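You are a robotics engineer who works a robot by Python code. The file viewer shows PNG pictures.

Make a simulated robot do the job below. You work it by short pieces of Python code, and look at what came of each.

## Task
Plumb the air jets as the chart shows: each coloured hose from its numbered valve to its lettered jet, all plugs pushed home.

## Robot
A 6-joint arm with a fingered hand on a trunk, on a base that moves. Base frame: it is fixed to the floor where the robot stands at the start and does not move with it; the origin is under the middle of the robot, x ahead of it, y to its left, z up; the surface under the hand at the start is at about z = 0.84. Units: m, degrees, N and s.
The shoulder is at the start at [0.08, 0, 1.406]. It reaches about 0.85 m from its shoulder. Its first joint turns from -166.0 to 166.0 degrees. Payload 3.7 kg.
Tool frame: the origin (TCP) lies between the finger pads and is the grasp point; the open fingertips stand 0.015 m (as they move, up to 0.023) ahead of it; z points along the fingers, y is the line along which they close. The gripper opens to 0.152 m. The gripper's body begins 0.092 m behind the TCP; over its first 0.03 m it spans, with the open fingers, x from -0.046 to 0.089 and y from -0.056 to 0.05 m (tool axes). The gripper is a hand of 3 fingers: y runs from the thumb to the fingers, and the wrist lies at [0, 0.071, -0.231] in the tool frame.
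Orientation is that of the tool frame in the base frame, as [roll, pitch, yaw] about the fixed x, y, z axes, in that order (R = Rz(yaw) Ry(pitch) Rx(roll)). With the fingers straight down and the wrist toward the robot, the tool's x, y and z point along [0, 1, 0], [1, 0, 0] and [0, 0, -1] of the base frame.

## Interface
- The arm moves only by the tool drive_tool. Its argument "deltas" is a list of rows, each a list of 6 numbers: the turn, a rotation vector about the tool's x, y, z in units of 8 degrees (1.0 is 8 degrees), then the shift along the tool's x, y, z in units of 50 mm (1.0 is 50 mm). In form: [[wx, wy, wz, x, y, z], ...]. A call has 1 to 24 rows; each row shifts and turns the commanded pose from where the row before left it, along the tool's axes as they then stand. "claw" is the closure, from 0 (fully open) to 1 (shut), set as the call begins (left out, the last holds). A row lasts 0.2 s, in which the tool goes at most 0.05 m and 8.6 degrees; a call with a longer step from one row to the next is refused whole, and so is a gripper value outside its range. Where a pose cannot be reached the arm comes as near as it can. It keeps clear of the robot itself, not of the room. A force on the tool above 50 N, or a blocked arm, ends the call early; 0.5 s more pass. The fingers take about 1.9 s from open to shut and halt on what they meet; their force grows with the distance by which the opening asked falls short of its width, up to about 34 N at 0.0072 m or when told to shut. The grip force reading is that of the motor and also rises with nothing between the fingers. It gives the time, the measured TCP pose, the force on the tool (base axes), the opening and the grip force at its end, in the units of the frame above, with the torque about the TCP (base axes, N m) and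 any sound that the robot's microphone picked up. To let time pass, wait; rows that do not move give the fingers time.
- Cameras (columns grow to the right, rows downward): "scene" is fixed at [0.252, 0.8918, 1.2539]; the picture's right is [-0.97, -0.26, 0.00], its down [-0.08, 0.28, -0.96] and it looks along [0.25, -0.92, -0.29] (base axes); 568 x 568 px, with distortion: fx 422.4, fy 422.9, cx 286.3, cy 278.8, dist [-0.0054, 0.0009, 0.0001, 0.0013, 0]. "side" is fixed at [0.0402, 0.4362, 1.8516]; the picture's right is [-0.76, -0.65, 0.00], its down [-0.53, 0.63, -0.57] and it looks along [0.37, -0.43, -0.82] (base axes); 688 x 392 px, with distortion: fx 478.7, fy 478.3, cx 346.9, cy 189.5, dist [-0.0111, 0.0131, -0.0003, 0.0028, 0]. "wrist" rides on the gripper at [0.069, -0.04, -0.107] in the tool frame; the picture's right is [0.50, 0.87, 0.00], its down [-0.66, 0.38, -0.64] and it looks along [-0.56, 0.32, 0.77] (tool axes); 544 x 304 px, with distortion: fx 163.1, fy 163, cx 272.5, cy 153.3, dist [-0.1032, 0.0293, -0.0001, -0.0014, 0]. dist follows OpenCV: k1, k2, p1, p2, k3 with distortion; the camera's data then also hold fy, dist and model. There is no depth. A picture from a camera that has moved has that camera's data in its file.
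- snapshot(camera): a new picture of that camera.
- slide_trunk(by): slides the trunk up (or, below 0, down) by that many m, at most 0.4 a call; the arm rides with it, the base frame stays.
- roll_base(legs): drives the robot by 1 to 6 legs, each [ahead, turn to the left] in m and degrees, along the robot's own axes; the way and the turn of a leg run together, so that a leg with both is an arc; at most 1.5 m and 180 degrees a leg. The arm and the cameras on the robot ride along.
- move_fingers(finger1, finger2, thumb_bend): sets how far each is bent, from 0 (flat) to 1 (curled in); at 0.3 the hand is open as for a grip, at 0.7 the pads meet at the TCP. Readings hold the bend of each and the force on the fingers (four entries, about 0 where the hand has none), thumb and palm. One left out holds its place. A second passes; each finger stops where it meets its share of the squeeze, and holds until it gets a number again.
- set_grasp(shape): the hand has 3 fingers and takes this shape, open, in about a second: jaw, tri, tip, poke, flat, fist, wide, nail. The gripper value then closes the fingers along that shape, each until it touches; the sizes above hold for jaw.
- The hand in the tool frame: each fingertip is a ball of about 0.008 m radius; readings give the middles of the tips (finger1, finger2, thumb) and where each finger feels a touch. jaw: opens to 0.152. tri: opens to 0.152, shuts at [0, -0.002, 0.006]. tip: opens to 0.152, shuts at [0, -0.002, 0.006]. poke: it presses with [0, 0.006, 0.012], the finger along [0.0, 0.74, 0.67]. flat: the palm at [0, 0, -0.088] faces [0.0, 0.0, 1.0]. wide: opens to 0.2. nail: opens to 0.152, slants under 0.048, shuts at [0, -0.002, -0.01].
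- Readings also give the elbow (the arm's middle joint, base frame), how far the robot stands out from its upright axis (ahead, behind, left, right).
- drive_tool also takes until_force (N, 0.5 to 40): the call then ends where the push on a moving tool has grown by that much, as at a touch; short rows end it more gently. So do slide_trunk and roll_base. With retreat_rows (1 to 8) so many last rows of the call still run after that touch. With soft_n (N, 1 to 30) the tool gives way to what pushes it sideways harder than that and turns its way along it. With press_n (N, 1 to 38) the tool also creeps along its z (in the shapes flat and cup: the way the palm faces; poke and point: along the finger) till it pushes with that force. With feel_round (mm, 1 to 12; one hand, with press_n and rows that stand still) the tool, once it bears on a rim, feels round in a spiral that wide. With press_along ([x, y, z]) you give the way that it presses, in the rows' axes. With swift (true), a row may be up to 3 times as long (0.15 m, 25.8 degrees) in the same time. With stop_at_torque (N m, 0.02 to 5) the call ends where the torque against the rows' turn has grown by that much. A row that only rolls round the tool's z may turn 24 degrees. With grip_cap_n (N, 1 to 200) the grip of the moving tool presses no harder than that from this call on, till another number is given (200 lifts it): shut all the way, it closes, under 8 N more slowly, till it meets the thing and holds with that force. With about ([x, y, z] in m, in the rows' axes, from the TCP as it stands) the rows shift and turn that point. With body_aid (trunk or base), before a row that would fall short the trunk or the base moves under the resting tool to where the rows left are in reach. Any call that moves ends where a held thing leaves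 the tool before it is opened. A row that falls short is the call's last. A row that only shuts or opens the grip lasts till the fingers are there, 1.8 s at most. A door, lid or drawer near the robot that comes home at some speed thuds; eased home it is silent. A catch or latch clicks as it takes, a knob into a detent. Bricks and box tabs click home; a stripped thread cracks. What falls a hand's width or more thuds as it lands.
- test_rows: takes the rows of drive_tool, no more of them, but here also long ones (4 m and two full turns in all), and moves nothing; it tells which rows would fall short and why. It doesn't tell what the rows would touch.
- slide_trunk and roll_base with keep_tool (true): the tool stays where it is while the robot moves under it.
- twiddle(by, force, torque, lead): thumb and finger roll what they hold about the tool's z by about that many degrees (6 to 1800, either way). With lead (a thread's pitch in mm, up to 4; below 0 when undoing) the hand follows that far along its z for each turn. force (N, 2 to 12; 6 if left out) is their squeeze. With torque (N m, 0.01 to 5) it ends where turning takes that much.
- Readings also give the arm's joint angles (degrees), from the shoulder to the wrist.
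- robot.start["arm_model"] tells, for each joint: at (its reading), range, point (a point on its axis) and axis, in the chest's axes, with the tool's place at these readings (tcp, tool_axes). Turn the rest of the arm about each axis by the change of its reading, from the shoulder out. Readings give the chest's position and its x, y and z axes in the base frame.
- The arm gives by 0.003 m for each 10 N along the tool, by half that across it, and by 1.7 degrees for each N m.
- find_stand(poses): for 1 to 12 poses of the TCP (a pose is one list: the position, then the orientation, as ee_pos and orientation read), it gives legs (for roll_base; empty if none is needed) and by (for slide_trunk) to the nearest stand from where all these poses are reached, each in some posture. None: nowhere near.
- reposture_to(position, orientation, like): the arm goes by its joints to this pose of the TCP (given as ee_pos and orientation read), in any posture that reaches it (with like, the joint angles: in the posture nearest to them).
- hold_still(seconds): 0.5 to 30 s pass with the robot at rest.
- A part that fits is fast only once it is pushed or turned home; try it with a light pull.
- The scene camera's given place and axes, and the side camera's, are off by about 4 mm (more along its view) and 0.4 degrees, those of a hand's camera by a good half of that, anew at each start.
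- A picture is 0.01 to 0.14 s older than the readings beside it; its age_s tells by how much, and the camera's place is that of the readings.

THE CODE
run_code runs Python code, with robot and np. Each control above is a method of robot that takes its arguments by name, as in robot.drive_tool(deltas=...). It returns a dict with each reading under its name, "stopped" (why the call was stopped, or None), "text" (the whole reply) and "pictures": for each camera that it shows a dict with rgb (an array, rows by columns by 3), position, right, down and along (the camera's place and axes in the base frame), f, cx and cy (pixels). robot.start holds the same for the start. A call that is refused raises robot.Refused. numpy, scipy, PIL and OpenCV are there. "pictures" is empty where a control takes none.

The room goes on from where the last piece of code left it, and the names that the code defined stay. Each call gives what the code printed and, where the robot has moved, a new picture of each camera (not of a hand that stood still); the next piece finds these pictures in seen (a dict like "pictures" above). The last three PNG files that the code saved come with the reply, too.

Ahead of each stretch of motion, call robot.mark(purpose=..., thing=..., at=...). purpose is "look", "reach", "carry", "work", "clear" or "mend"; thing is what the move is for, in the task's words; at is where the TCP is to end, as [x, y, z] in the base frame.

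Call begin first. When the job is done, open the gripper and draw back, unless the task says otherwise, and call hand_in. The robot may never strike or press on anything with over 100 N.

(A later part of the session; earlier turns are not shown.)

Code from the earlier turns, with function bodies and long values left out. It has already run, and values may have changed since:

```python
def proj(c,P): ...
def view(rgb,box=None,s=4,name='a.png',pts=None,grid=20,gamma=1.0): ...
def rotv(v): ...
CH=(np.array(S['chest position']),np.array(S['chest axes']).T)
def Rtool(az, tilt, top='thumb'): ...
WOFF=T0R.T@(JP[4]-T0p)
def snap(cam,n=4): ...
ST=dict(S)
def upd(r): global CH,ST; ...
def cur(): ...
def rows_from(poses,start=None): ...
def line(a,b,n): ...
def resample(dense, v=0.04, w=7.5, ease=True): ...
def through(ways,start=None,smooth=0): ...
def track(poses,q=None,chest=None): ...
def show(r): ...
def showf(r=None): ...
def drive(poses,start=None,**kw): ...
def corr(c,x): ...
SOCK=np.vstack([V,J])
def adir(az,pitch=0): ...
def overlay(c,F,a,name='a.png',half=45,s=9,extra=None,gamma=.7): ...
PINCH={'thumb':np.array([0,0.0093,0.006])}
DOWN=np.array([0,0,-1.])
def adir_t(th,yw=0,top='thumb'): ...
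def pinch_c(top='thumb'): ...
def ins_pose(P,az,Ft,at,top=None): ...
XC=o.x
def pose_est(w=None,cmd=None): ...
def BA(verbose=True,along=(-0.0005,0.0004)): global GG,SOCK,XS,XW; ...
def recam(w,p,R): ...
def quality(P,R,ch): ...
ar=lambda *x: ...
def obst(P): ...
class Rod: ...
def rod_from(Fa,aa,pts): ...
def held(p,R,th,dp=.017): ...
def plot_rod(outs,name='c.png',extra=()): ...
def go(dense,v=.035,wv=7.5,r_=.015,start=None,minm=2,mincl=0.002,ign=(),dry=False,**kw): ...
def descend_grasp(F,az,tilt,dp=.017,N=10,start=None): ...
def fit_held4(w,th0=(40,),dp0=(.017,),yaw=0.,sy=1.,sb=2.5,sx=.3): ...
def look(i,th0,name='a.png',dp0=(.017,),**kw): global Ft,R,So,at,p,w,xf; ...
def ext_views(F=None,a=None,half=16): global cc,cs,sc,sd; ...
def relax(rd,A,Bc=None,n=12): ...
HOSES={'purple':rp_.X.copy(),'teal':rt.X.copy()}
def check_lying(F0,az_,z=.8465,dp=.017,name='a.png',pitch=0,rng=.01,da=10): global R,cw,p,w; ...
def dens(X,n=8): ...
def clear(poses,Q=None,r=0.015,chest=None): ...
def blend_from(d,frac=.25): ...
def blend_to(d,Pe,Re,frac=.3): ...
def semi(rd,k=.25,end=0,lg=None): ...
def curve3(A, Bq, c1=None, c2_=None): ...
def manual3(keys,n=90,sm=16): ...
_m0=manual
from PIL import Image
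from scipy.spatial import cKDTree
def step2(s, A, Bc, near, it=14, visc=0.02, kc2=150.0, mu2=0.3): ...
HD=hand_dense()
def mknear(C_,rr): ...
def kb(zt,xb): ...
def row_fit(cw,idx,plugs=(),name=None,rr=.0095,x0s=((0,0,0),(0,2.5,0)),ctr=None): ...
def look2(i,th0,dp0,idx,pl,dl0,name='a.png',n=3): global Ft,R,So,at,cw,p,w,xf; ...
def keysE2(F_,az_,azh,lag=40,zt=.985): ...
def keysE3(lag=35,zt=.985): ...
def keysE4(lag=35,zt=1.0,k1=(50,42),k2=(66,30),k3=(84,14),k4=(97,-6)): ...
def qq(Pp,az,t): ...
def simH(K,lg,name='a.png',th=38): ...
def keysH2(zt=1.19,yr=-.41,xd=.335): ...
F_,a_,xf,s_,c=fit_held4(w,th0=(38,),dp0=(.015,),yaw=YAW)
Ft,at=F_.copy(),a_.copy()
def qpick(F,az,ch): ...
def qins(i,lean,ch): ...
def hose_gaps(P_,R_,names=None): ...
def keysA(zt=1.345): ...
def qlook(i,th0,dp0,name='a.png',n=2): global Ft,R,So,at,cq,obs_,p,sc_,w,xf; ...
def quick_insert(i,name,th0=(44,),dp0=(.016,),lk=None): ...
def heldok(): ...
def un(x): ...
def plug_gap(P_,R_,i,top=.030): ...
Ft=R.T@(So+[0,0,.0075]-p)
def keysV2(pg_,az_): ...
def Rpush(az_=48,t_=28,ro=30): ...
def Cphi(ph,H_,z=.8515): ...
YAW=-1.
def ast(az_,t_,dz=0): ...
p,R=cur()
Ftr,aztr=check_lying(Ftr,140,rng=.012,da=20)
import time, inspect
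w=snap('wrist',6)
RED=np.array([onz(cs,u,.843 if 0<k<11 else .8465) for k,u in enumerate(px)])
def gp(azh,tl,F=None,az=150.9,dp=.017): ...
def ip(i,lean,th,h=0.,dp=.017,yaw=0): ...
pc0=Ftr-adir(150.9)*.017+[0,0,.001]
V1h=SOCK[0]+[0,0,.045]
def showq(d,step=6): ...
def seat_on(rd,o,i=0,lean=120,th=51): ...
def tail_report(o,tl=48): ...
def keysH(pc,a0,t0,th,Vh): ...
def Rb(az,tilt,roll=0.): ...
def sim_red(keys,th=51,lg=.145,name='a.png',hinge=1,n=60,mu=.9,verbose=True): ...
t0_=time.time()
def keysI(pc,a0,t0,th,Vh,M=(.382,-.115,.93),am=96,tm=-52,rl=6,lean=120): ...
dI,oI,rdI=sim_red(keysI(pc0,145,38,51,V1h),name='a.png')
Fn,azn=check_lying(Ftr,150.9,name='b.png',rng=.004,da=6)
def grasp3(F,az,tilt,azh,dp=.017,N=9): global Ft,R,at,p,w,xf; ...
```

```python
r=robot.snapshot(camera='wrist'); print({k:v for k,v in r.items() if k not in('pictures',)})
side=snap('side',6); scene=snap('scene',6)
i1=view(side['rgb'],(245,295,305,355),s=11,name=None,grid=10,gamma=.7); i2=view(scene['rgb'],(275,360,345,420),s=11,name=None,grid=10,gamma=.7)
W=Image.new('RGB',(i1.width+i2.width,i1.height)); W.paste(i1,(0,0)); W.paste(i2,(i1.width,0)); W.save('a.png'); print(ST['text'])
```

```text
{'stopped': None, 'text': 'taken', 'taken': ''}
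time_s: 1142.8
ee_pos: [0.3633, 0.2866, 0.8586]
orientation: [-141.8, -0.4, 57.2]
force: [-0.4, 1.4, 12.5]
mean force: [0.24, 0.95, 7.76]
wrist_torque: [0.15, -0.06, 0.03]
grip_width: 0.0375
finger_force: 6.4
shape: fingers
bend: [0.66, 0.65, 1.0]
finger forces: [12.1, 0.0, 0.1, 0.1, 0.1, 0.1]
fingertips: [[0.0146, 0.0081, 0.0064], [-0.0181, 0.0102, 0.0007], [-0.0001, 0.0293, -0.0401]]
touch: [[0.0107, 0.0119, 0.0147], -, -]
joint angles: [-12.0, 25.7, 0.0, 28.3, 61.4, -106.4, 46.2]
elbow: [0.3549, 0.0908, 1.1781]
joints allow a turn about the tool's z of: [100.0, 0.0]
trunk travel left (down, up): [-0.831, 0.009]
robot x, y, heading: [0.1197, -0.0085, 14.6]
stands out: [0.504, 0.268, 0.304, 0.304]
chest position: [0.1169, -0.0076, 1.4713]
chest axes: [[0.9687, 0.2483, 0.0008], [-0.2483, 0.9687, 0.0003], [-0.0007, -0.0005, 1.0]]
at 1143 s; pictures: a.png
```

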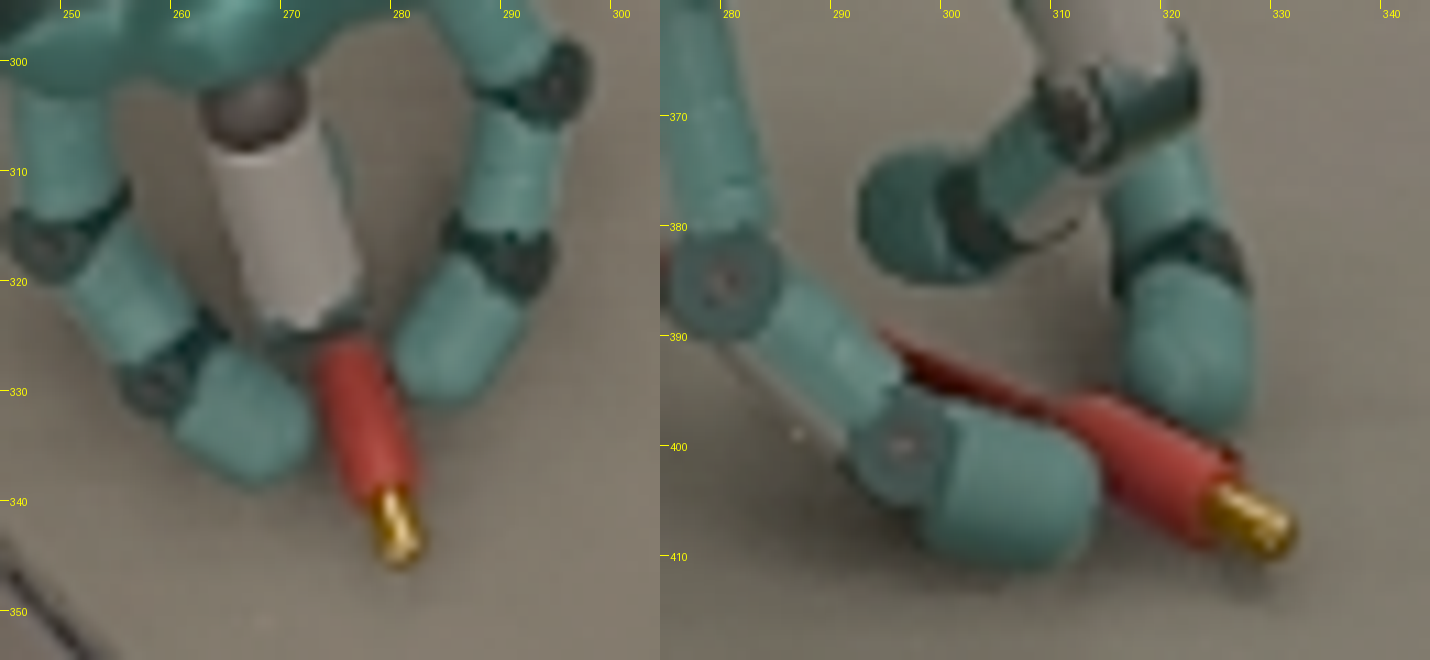

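```python
r=upd(robot.hold_still(seconds=.5)); show(r); showf(); print(r.get('mean force'))
p,R=pose_est(); T=np.array(ST['fingertips'])@R.T+p; print(np.round(T,4))
side=snap('side',4); scene=snap('scene',4); cs=corr(side,XS); cc=corr(scene,XC)
i1=view(side['rgb'],(245,295,305,355),s=11,name=None,grid=10,gamma=.7,pts=proj(cs,T)); i2=view(scene['rgb'],(275,360,345,420),s=11,name=None,grid=10,gamma=.7,pts=proj(cc,T))
W=Image.new('RGB',(i1.width+i2.width,i1.height)); W.paste(i1,(0,0)); W.paste(i2,(i1.width,0)); W.save('a.png')
```

```text
t 1143.3 stop None pos [0.3596, 0.2838, 0.8601] rpy [-141.8, -0.3, 57.2] F [-2.8, -0.6, 14.3] w 0.0375 ff 7.2 q [-12.0, 25.6, 0.0, 28.5, 61.4, -106.6, 46.4] chest [0.1157, -0.009, 1.4704]
bend [0.64, 0.65, 1.0] forces [14.1, 0.1, 0.0, 0.0, 0.0, 0.0] tips [[0.0172, 0.0105, 0.0058], [-0.0181, 0.0102, 0.0007], [0.0, 0.0307, -0.04]] {'touch': [[0.0129, 0.0123, 0.0148], None, None]}
[-2.24, 0.22, 13.41]
[[0.3729 0.296  0.8487]
 [0.3562 0.2647 0.8527]
 [0.4007 0.2575 0.8721]]
at 1143 s; pictures: scene, wrist, side, a.png
```

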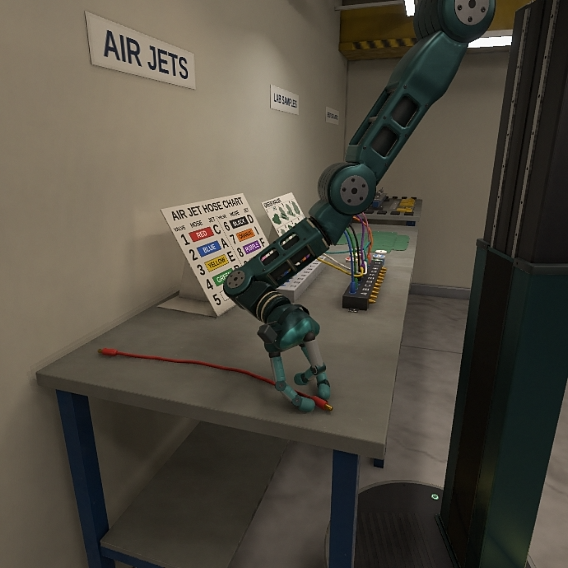

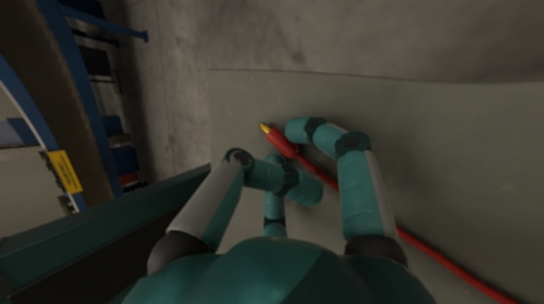

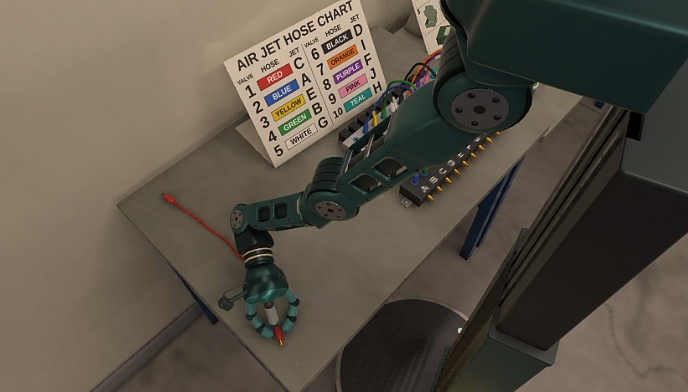

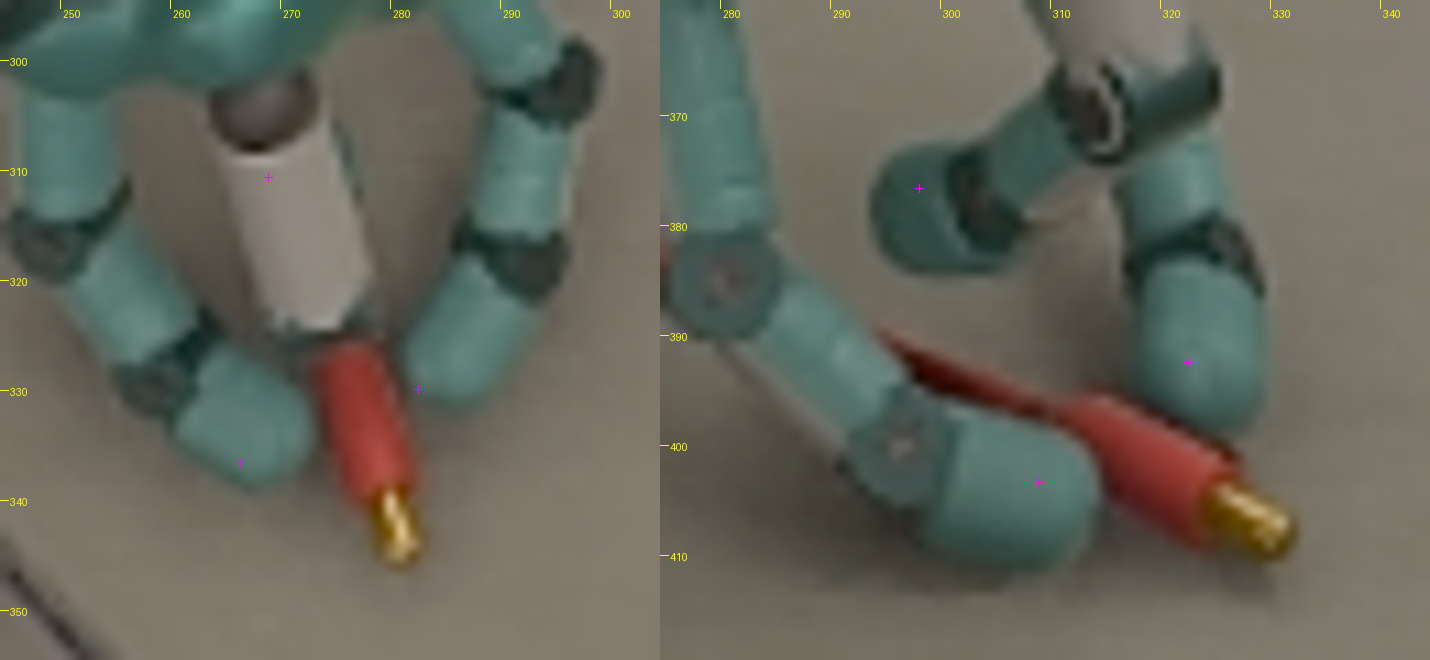

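```python
Pg,Rg=gp(147,38,Fn,150.7,.0165)
robot.mark(purpose='mend',thing='even out the fingertips over the red plug',at=[float(v) for v in Pg+[0,0,.008]])
p,R=pose_est(); print(np.round((p-Pg)*1000,1))
r=upd(robot.drive_tool(deltas=[[0,0,0]+[float(v) for v in R.T@ar(0,0,.005)/.05]]*2)); show(r); showf()
r=upd(robot.move_fingers(finger1=.63,finger2=.62)); show(r); showf()
```

```text
[0.1 1.  2.5]
t 1144.2 stop None pos [0.3595, 0.2847, 0.8659] rpy [-142.1, 0.0, 57.1] F [-0.8, -0.7, -0.2] w 0.0413 ff 0.0 q [-12.2, 22.6, 0.0, 36.4, 62.6, -108.6, 51.2] chest [0.1188, -0.0063, 1.4709]
bend [0.61, 0.65, 1.0] forces [0.0, 0.1, 0.0, 0.0, 0.0, 0.0] tips [[0.0197, 0.0117, 0.0104], [-0.0181, 0.0102, 0.0007], [-0.0001, 0.0294, -0.0406]] {}
t 1145.4 stop None pos [0.3595, 0.285, 0.8663] rpy [-142.1, 0.0, 57.1] F [-0.1, -0.3, 0.3] w 0.0387 ff 0.1 q [-12.2, 22.7, 0.0, 36.2, 62.6, -108.5, 51.1] chest [0.1186, -0.0066, 1.471]
bend [0.63, 0.62, 1.0] forces [0.0, 0.1, 0.0, 0.0, 0.0, 0.1] tips [[0.0195, 0.0123, 0.0065], [-0.02, 0.012, 0.006], [0.0002, 0.0303, -0.0395]] {}
at 1145 s; pictures: scene, wrist, side
```

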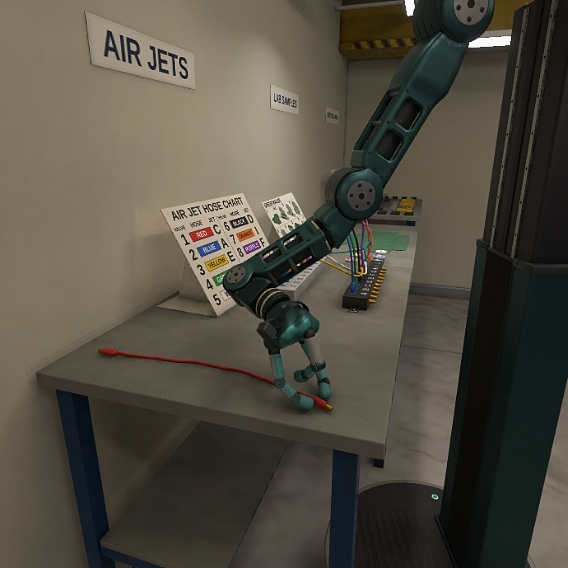

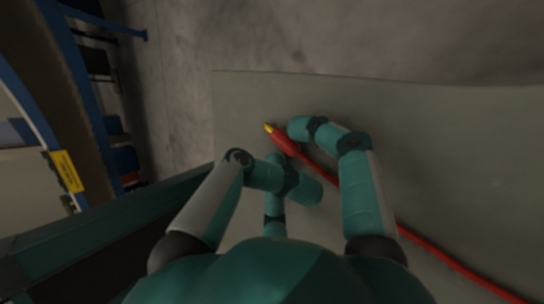

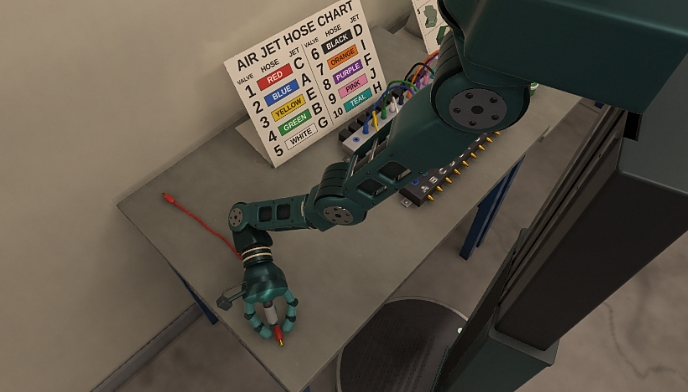

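```python
robot.mark(purpose='reach',thing='plug of the red hose',at=[float(v) for v in Pg])
r=upd(robot.move_fingers(finger1=.645,finger2=.645)); showf()
Fn,azn=check_lying(Fn,150,name='b.png',rng=.003,da=4)
tp=np.array(ST['fingertips'][:2])
if abs(tp[0,2]-tp[1,2])<.0015 and abs(tp[0,0]+tp[1,0])<.002:
    Pg,Rg=gp(147,38,Fn,azn,.0165); print(np.round((p-Pg)*1000,1))
    r=drive(line((p,R),(Pg+[0,0,.003],Rg),2),start=(p,R),until_force=4)
    r=upd(robot.drive_tool(deltas=[[0]*6]*4,press_n=9,press_along=[float(v) for v in cur()[1].T@DOWN])); show(r); showf()
    F2,az2=check_lying(Fn,azn,name='b.png',rng=.002,da=3); pc=p+R@pinch_c(); dp_=(F2-pc)@adir(az2); sd_=(pc-F2)@np.cross([0,0,1],adir(az2)); tp=np.array(ST['fingertips'][:2])
    if .0125<dp_<.0205 and abs(sd_)<.0035 and abs(tp[0,2]-tp[1,2])<.002:
        r=upd(robot.move_fingers(finger1=1,finger2=1)); showf()
        w=snap('wrist',6); Ft,at,xf,s_,c=fit_held4(w,th0=(50,),dp0=(dp_,),yaw=YAW); print(np.round(xf,1),round(s_,2)); overlay(c,Ft,at,'a.png',half=36,s=12,gamma=.55); p,R=pose_est(w)
    else: print('NOT PINCHED')
```

```text
bend [0.64, 0.64, 1.0] forces [0.0, 0.0, 0.0, 0.1, 0.0, 0.1] tips [[0.0172, 0.0108, 0.0062], [-0.0174, 0.0094, 0.0058], [-0.0005, 0.0285, -0.0406]] {}
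plug [0.3461 0.2907 0.8465] az 150.5 score 0.64 | hand az 147.1; tips behind front 19.0, side -1.8, above axis 8.4 mm
[0.8 2.  8.7]
t 1146.9 stop None pos [0.3587, 0.2835, 0.8604] rpy [-142.1, 0.1, 57.3] F [0.0, 0.7, 1.6] w 0.0384 ff 0.4 q [-12.0, 23.4, 0.0, 33.4, 61.9, -107.7, 49.1] chest [0.1186, -0.0066, 1.4711]
t 1148.2 stop None pos [0.3592, 0.2818, 0.8594] rpy [-142.0, 0.0, 57.4] F [0.0, -0.4, 12.4] w 0.0379 ff 5.9 q [-11.9, 24.5, 0.0, 30.9, 61.5, -107.3, 47.6] chest [0.1179, -0.0084, 1.4707]
bend [0.65, 0.65, 1.0] forces [6.1, 6.1, 0.1, 0.0, 0.0, 0.0] tips [[0.016, 0.0093, 0.0062], [-0.0156, 0.0091, 0.0065], [0.0011, 0.0297, -0.0401]] {'touch': [[0.0124, 0.0121, 0.0153], [-0.0117, 0.0116, 0.0154], None]}
plug [0.3459 0.289  0.8465] az 151.2 score 0.63 | hand az 147.4; tips behind front 18.5, side -0.3, above axis 2.7 mm
bend [0.68, 0.68, 1.0] forces [14.3, 13.0, 0.1, 0.0, 0.1, 0.0] tips [[0.0127, 0.0066, 0.0052], [-0.0115, 0.0065, 0.0051], [-0.0003, 0.0288, -0.0401]] {'touch': [[0.0067, 0.0087, 0.0061], [-0.0071, 0.0069, 0.0063], None]}
[51.7 16.7 -1.  -2.  -0.1] 0.58
at 1151 s; pictures: scene, wrist, side, b.png, a.png
```

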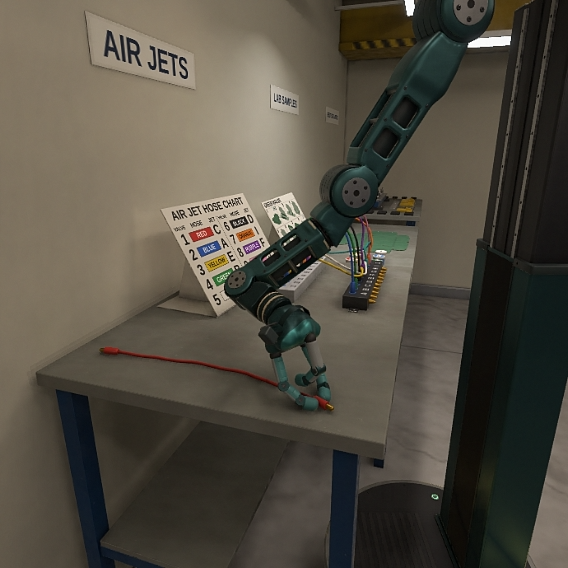

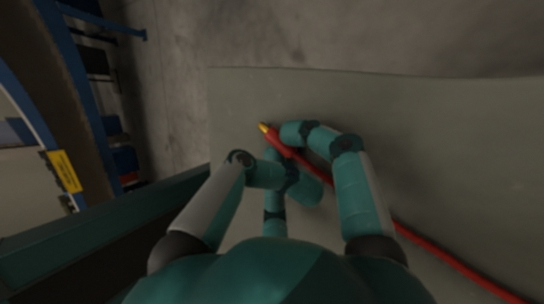

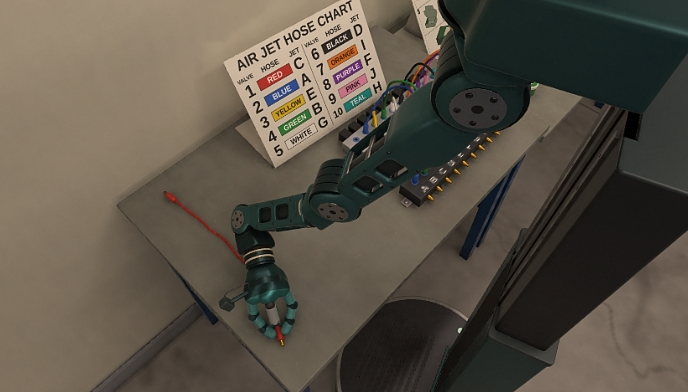

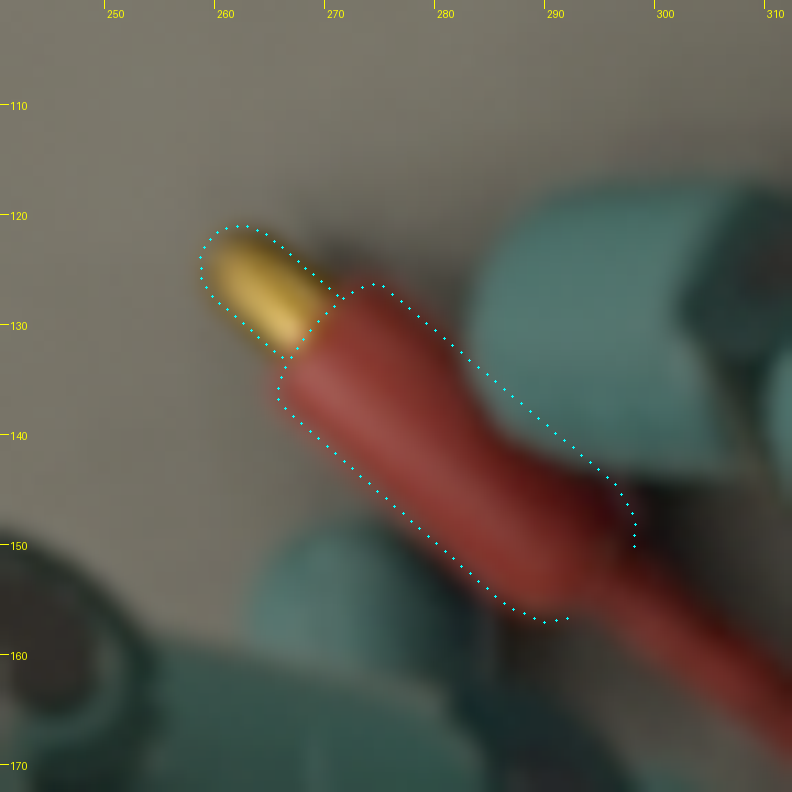

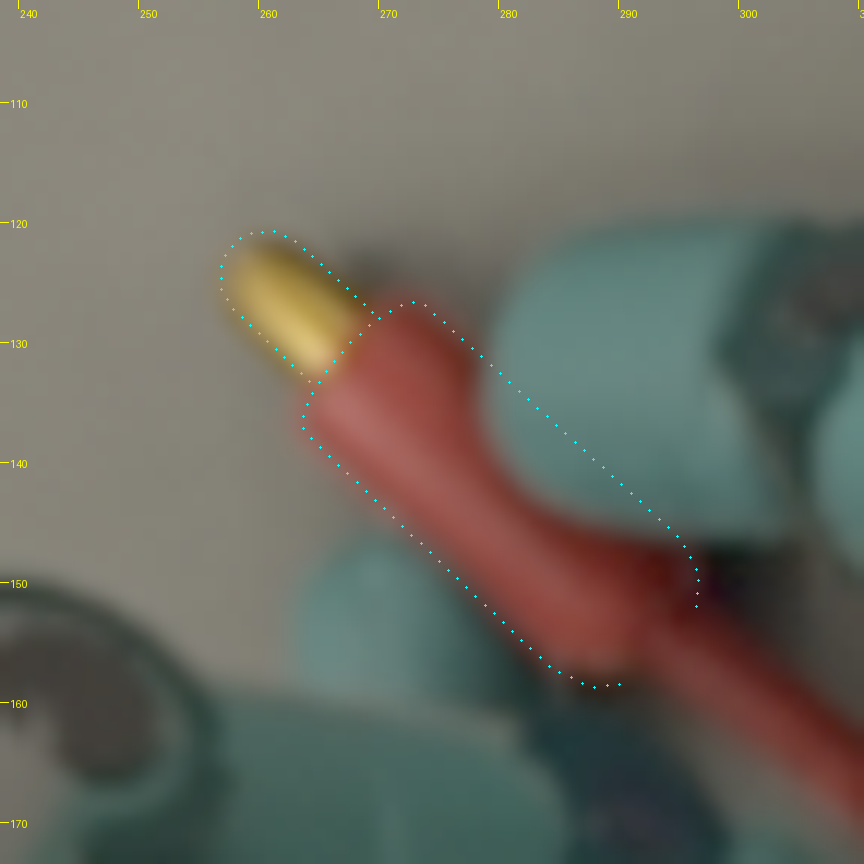

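```python
YAW=-2.
d=manual3(keysI(p+R@PINCH['thumb'],147,38,51,V1h),70,11)
a_=adir_t(50,-2); Pe,Re=ins_pose(SOCK[0]+[0,0,.028],119,Ft-at*.0167+a_*.0167,a_)
d=blend_to(blend_from(d,.1),Pe,Re,.25)
robot.mark(purpose='carry',thing='red hose to valve 1',at=[float(v) for v in Pe])
r=go(d,.036,7.5,ign=('table',))
if r is not None:
    showf(); print(heldok()); look(0,(46,52),dp0=(.0167,)); ext_views()
```

```text
rows 23 margin 6.2 step 17.9 q3min 46 {'table': (0.0066, 0, 0), 'valve': (0.0348, 22, 4), 'plugs': (0.0172, 22, 4), 'column': (0.0235, 15, 16)} qend [ 36.   2.  93.  -4. -86.  37.]
t 1156.0 stop None pos [0.5553, -0.2098, 0.9168] rpy [129.9, -1.8, 31.2] F [0.0, -0.2, 0.2] w 0.037 ff 9.0 q [36.0, 1.5, 0.0, 93.8, -4.7, -86.1, 37.2] chest [0.1179, -0.0074, 1.4708]
bend [0.68, 0.69, 1.0] forces [9.6, 8.5, 0.1, 0.0, 0.1, 0.1] tips [[0.0111, 0.0062, 0.0059], [-0.011, 0.0066, 0.0035], [-0.0004, 0.0294, -0.0405]] {'touch': [[0.0075, 0.0086, 0.0108], [-0.0064, 0.0088, 0.0121], None]}
t 1156.0 [9.6, 8.5] [[0.0075, 0.0086, 0.0108], [-0.0064, 0.0088, 0.0121], None]
True
fit [82.9 15.4 -8.2 -2.4  0. ] 0.61 rings [ 1.   1.2 -1. ] [('1', 0.83)] | tip-socket mm [-8.5 10.2 15.1] axis deg [-16.8  26.1]
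at 1159 s; pictures: scene, wrist, side, a.png, b.png
```

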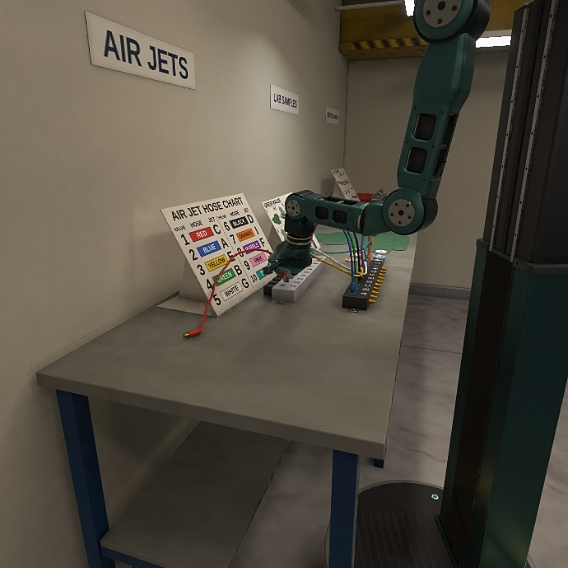

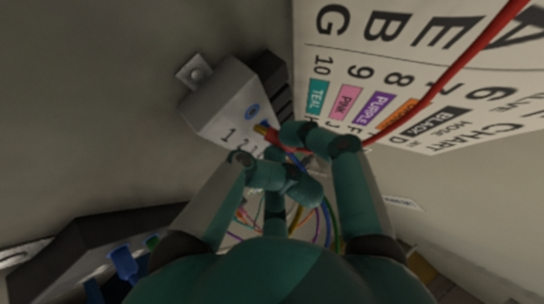

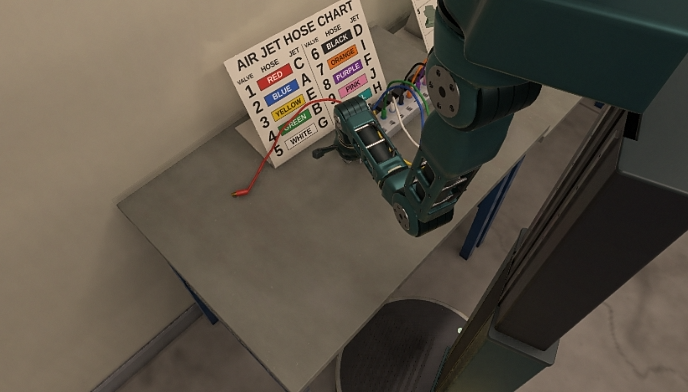

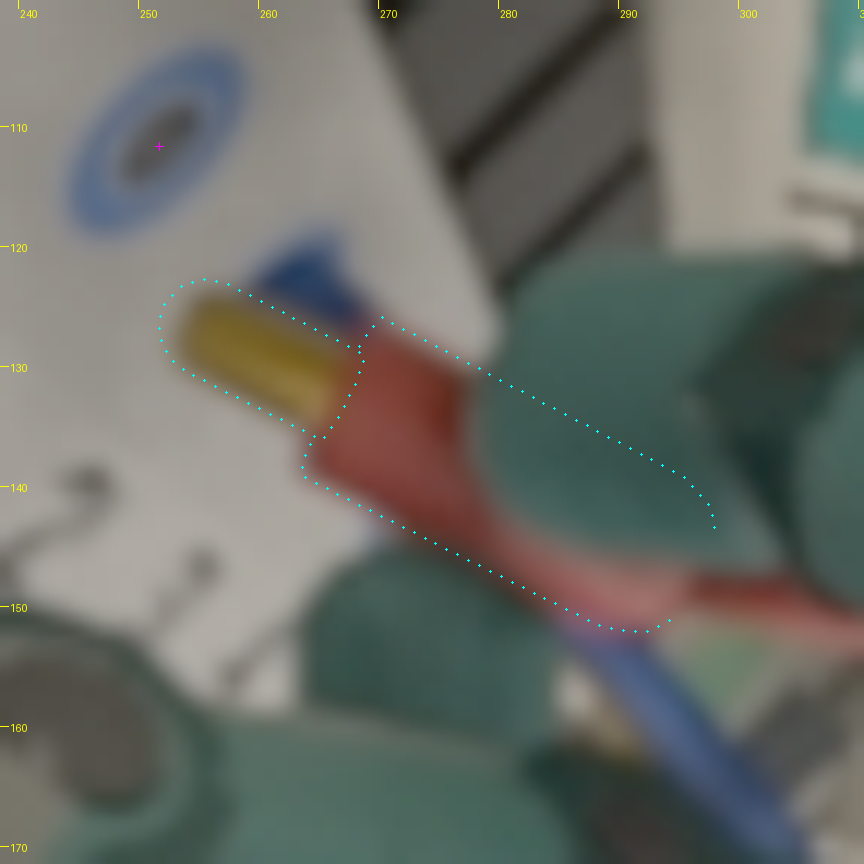

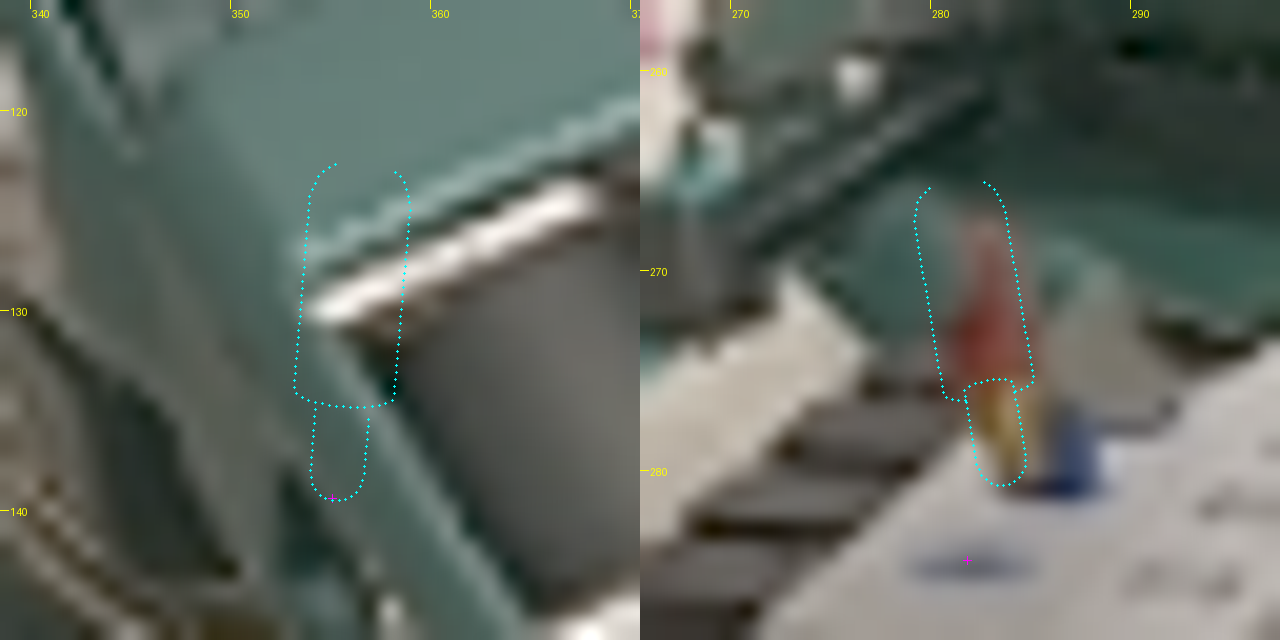

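```python
w1=w; w2=dict(seen['wrist'])
for ww,nm in ((w1,'a.png'),(w2,'b.png')):
    F_,a_,x_,s_,c=fit_held4(ww,th0=(75,85),dp0=(.0155,),yaw=-2,sy=3,sb=6); print(np.round(x_,1),round(s_,2),ww.get('age_s')); overlay(c,F_,a_,nm,half=36,s=12,gamma=.55)
i1=view(seen['side']['rgb'],(215,70,400,215),s=5,name=None,grid=10,gamma=.8); i2=view(seen['scene']['rgb'],(170,210,330,355),s=5,name=None,grid=10,gamma=.8)
W=Image.new('RGB',(i1.width+i2.width,i1.height)); W.paste(i1,(0,0)); W.paste(i2,(i1.width,0)); W.save('c.png'); print(ST['text'])
```

```text
[80.5 15.5 -8.6 -4.2 -0.1] 0.63 0.022
[80.3 15.5 -8.7 -4.5 -0.1] 0.63 0.022
time_s: 1156.0
ee_pos: [0.5553, -0.2098, 0.9168]
orientation: [129.9, -1.8, 31.2]
force: [0.0, -0.2, 0.2]
wrist_torque: [0.0, 0.02, 0.02]
grip_width: 0.037
finger_force: 9.0
shape: fingers
bend: [0.68, 0.69, 1.0]
finger forces: [9.6, 8.5, 0.1, 0.0, 0.1, 0.1]
fingertips: [[0.0111, 0.0062, 0.0059], [-0.011, 0.0066, 0.0035], [-0.0004, 0.0294, -0.0405]]
touch: [[0.0075, 0.0086, 0.0108], [-0.0064, 0.0088, 0.0121], -]
joint angles: [36.0, 1.5, 0.0, 93.8, -4.7, -86.1, 37.2]
elbow: [0.236, -0.0037, 1.1307]
joints allow a turn about the tool's z of: [120.0, -300.0]
trunk travel left (down, up): [-0.831, 0.009]
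robot x, y, heading: [0.1197, -0.0085, 14.6]
stands out: [0.427, 0.268, 0.304, 0.331]
chest position: [0.1179, -0.0074, 1.4708]
chest axes: [[0.9687, 0.2483, 0.0], [-0.2483, 0.9687, -0.0001], [-0.0001, 0.0001, 1.0]]
at 1159 s; pictures: a.png, b.png, c.png
```

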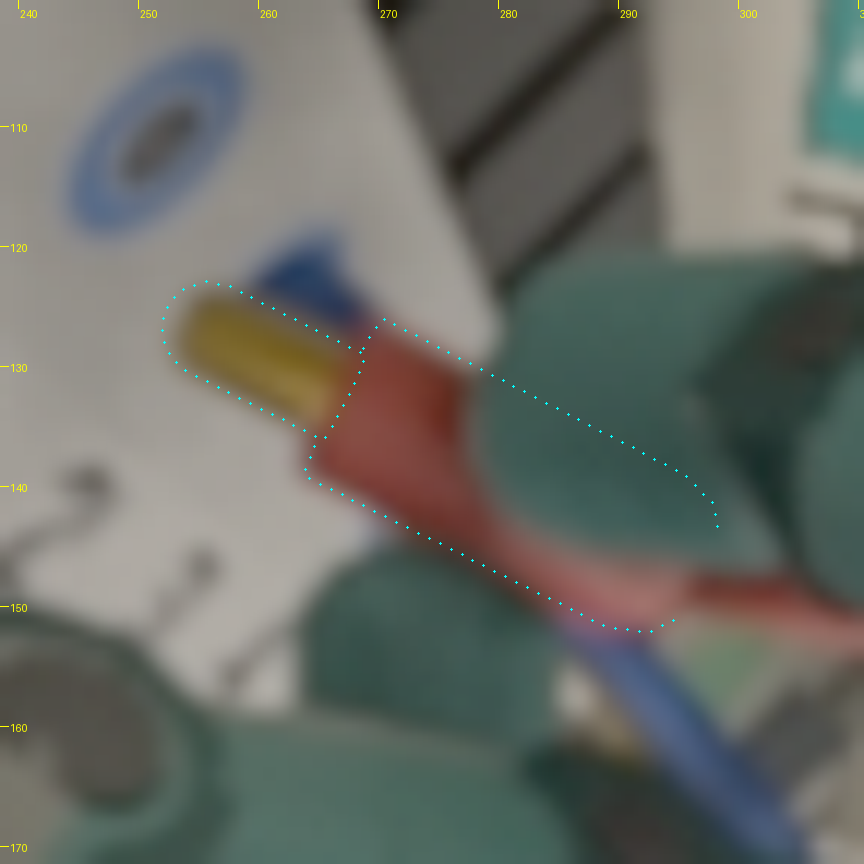

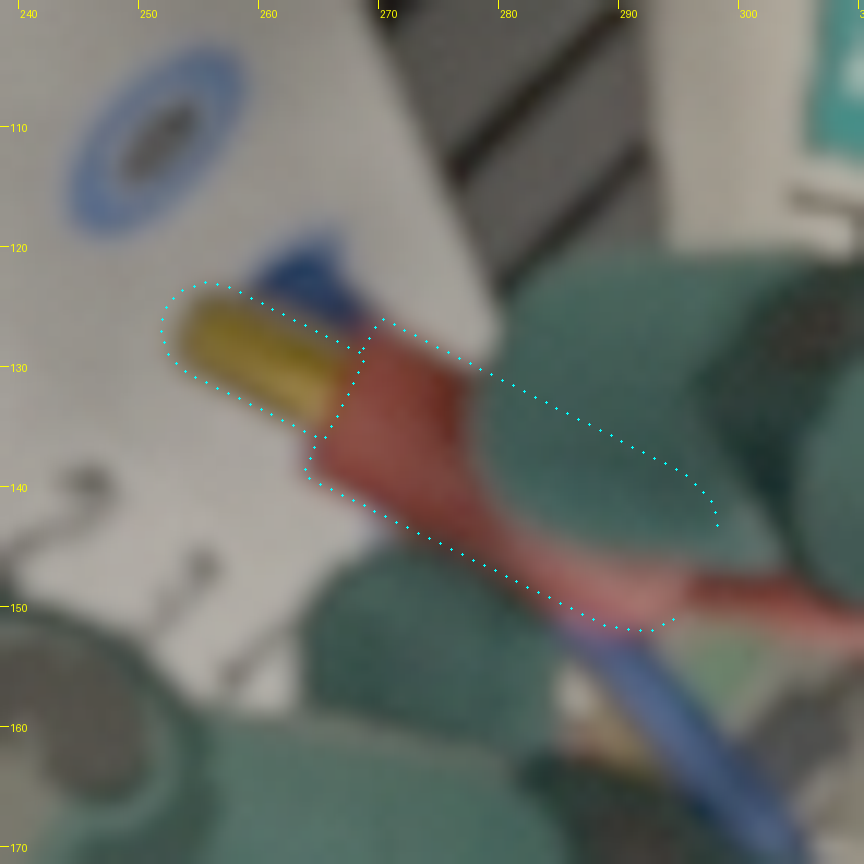

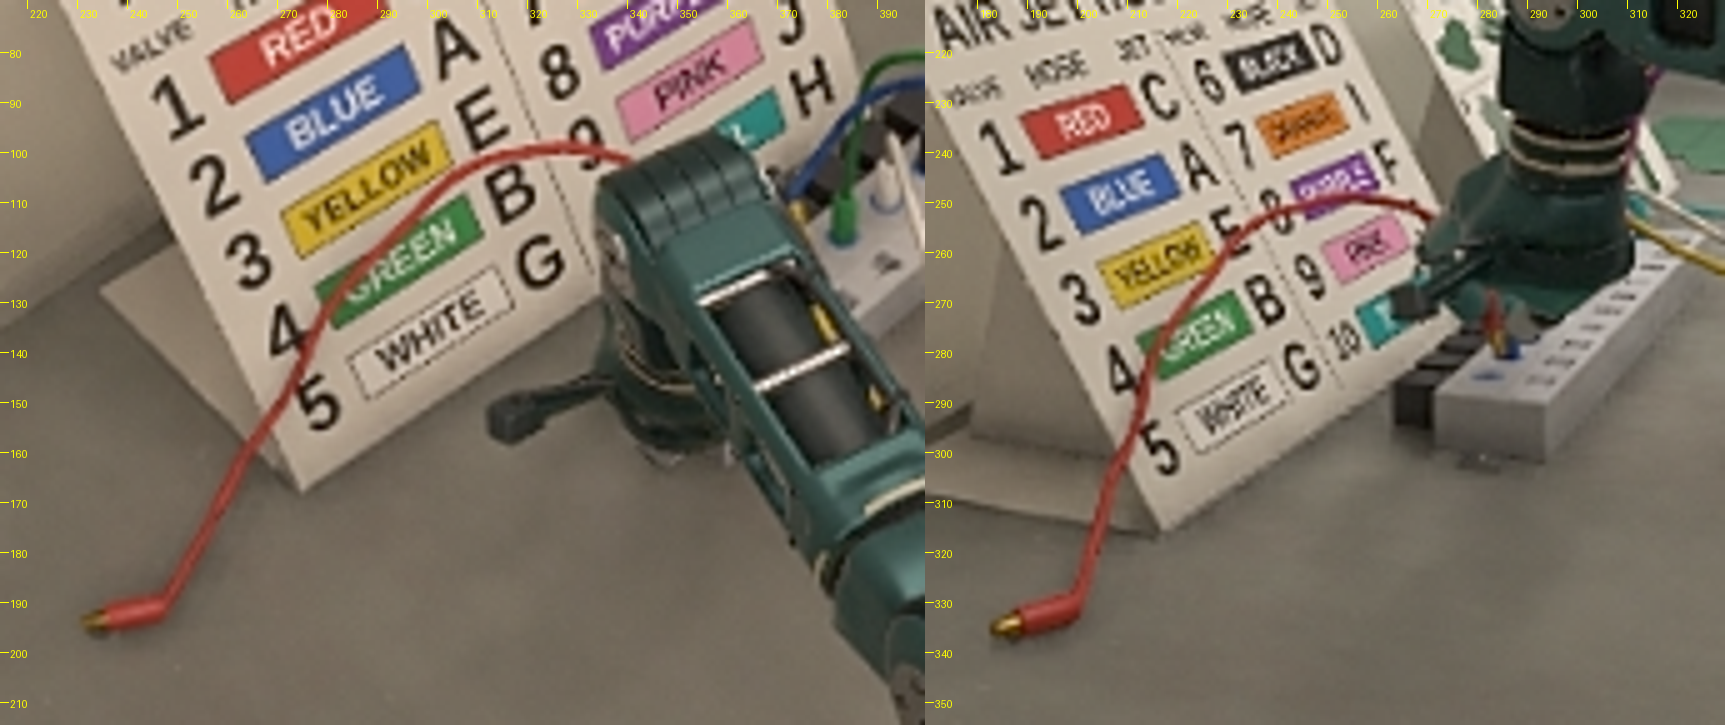

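```python
cs=corr(seen['side'],XS); cc=corr(seen['scene'],XC)
A_=[(341,101.6),(329,99.2),(317,100.6),(307,104),(295,116.6),(283,129.6),(276,140.6),(272,149.6),(264,161.6),(257,173.6),(247.6,189.6),(235.6,193)]
B_=[(272,253.2),(266.6,250.6),(254.6,249.2),(242.6,251),(233.6,256),(224.6,266.6),(216.6,278.6),(213,289.6),(211.6,295.6),(207,306.6),(204.6,316.6),(200.6,329.6),(188.6,333.6)]
X3=curve3(A_,B_); print(np.round(X3,3))
p,R=pose_est(w1); Ft,at,xf,s_,c=fit_held4(w1,th0=(80,),dp0=(.0155,),yaw=-2,sy=2,sb=6); print(xf)
Fw=p+R@Ft; aw=R@at; print('front',np.round(Fw,4),'axis',np.round(aw,3),'back',np.round(Fw-aw*.03,4))
cw=corr(recam(w1,p,R),XW); view(w1['rgb'],(230,0,544,200),s=4.5,name='a.png',pts=proj(cw,np.vstack([X3[:6],Fw-aw*.03])),gamma=.7)
for lg in (.12,.145,.17):
    rd=Rod(rod_from(Fw,aw,np.vstack([X3,X3[-1]+(X3[-1]-X3[-2])*.5])),lg,.15,.9,.435); semi(rd,.0001,1); relax(rd,(Fw,aw),None,8); k=R.T@rd.kap()
    print(lg,'kp %.1f ks %.1f'%(k[0],k@adir_t(xf[0]+90)),'misfit mm',np.round(cKDTree(dens(rd.X,8)).query(X3)[0]*1000).astype(int))
    if lg==.145: plot_rod([(p,R,rd.X)],'b.png',extra=[np.vstack([Fw,Fw-aw*.03,X3])])
```

```text
[[ 0.619 -0.229  0.969]
 [ 0.646 -0.213  0.973]
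 [ 0.665 -0.189  0.974]
 [ 0.682 -0.17   0.965]
 [ 0.675 -0.118  0.966]
 [ 0.669 -0.07   0.962]
 [ 0.713 -0.076  0.883]
 [ 0.727 -0.068  0.842]
 [ 0.707 -0.021  0.853]
 [ 0.694  0.017  0.85 ]
 [ 0.68   0.065  0.844]
 [ 0.694  0.092  0.845]]
[82.929  15.1367 -8.4802 -2.6406 -0.0437]
front [ 0.5585 -0.2161  0.9017] axis [-0.297  0.453 -0.841] back [ 0.5674 -0.2297  0.9269]
0.12 kp 3.1 ks 17.6 misfit mm [ 5  8 16 15 48 72 11 46 13  4  3  2]
0.145 kp 1.9 ks 17.3 misfit mm [ 4  5 13 12 46 71 12 48 16  7  4  2]
0.17 kp 1.3 ks 17.1 misfit mm [ 3  4 11 10 45 70 13 50 18  8  5  3]
at 1159 s; pictures: a.png, b.png
```

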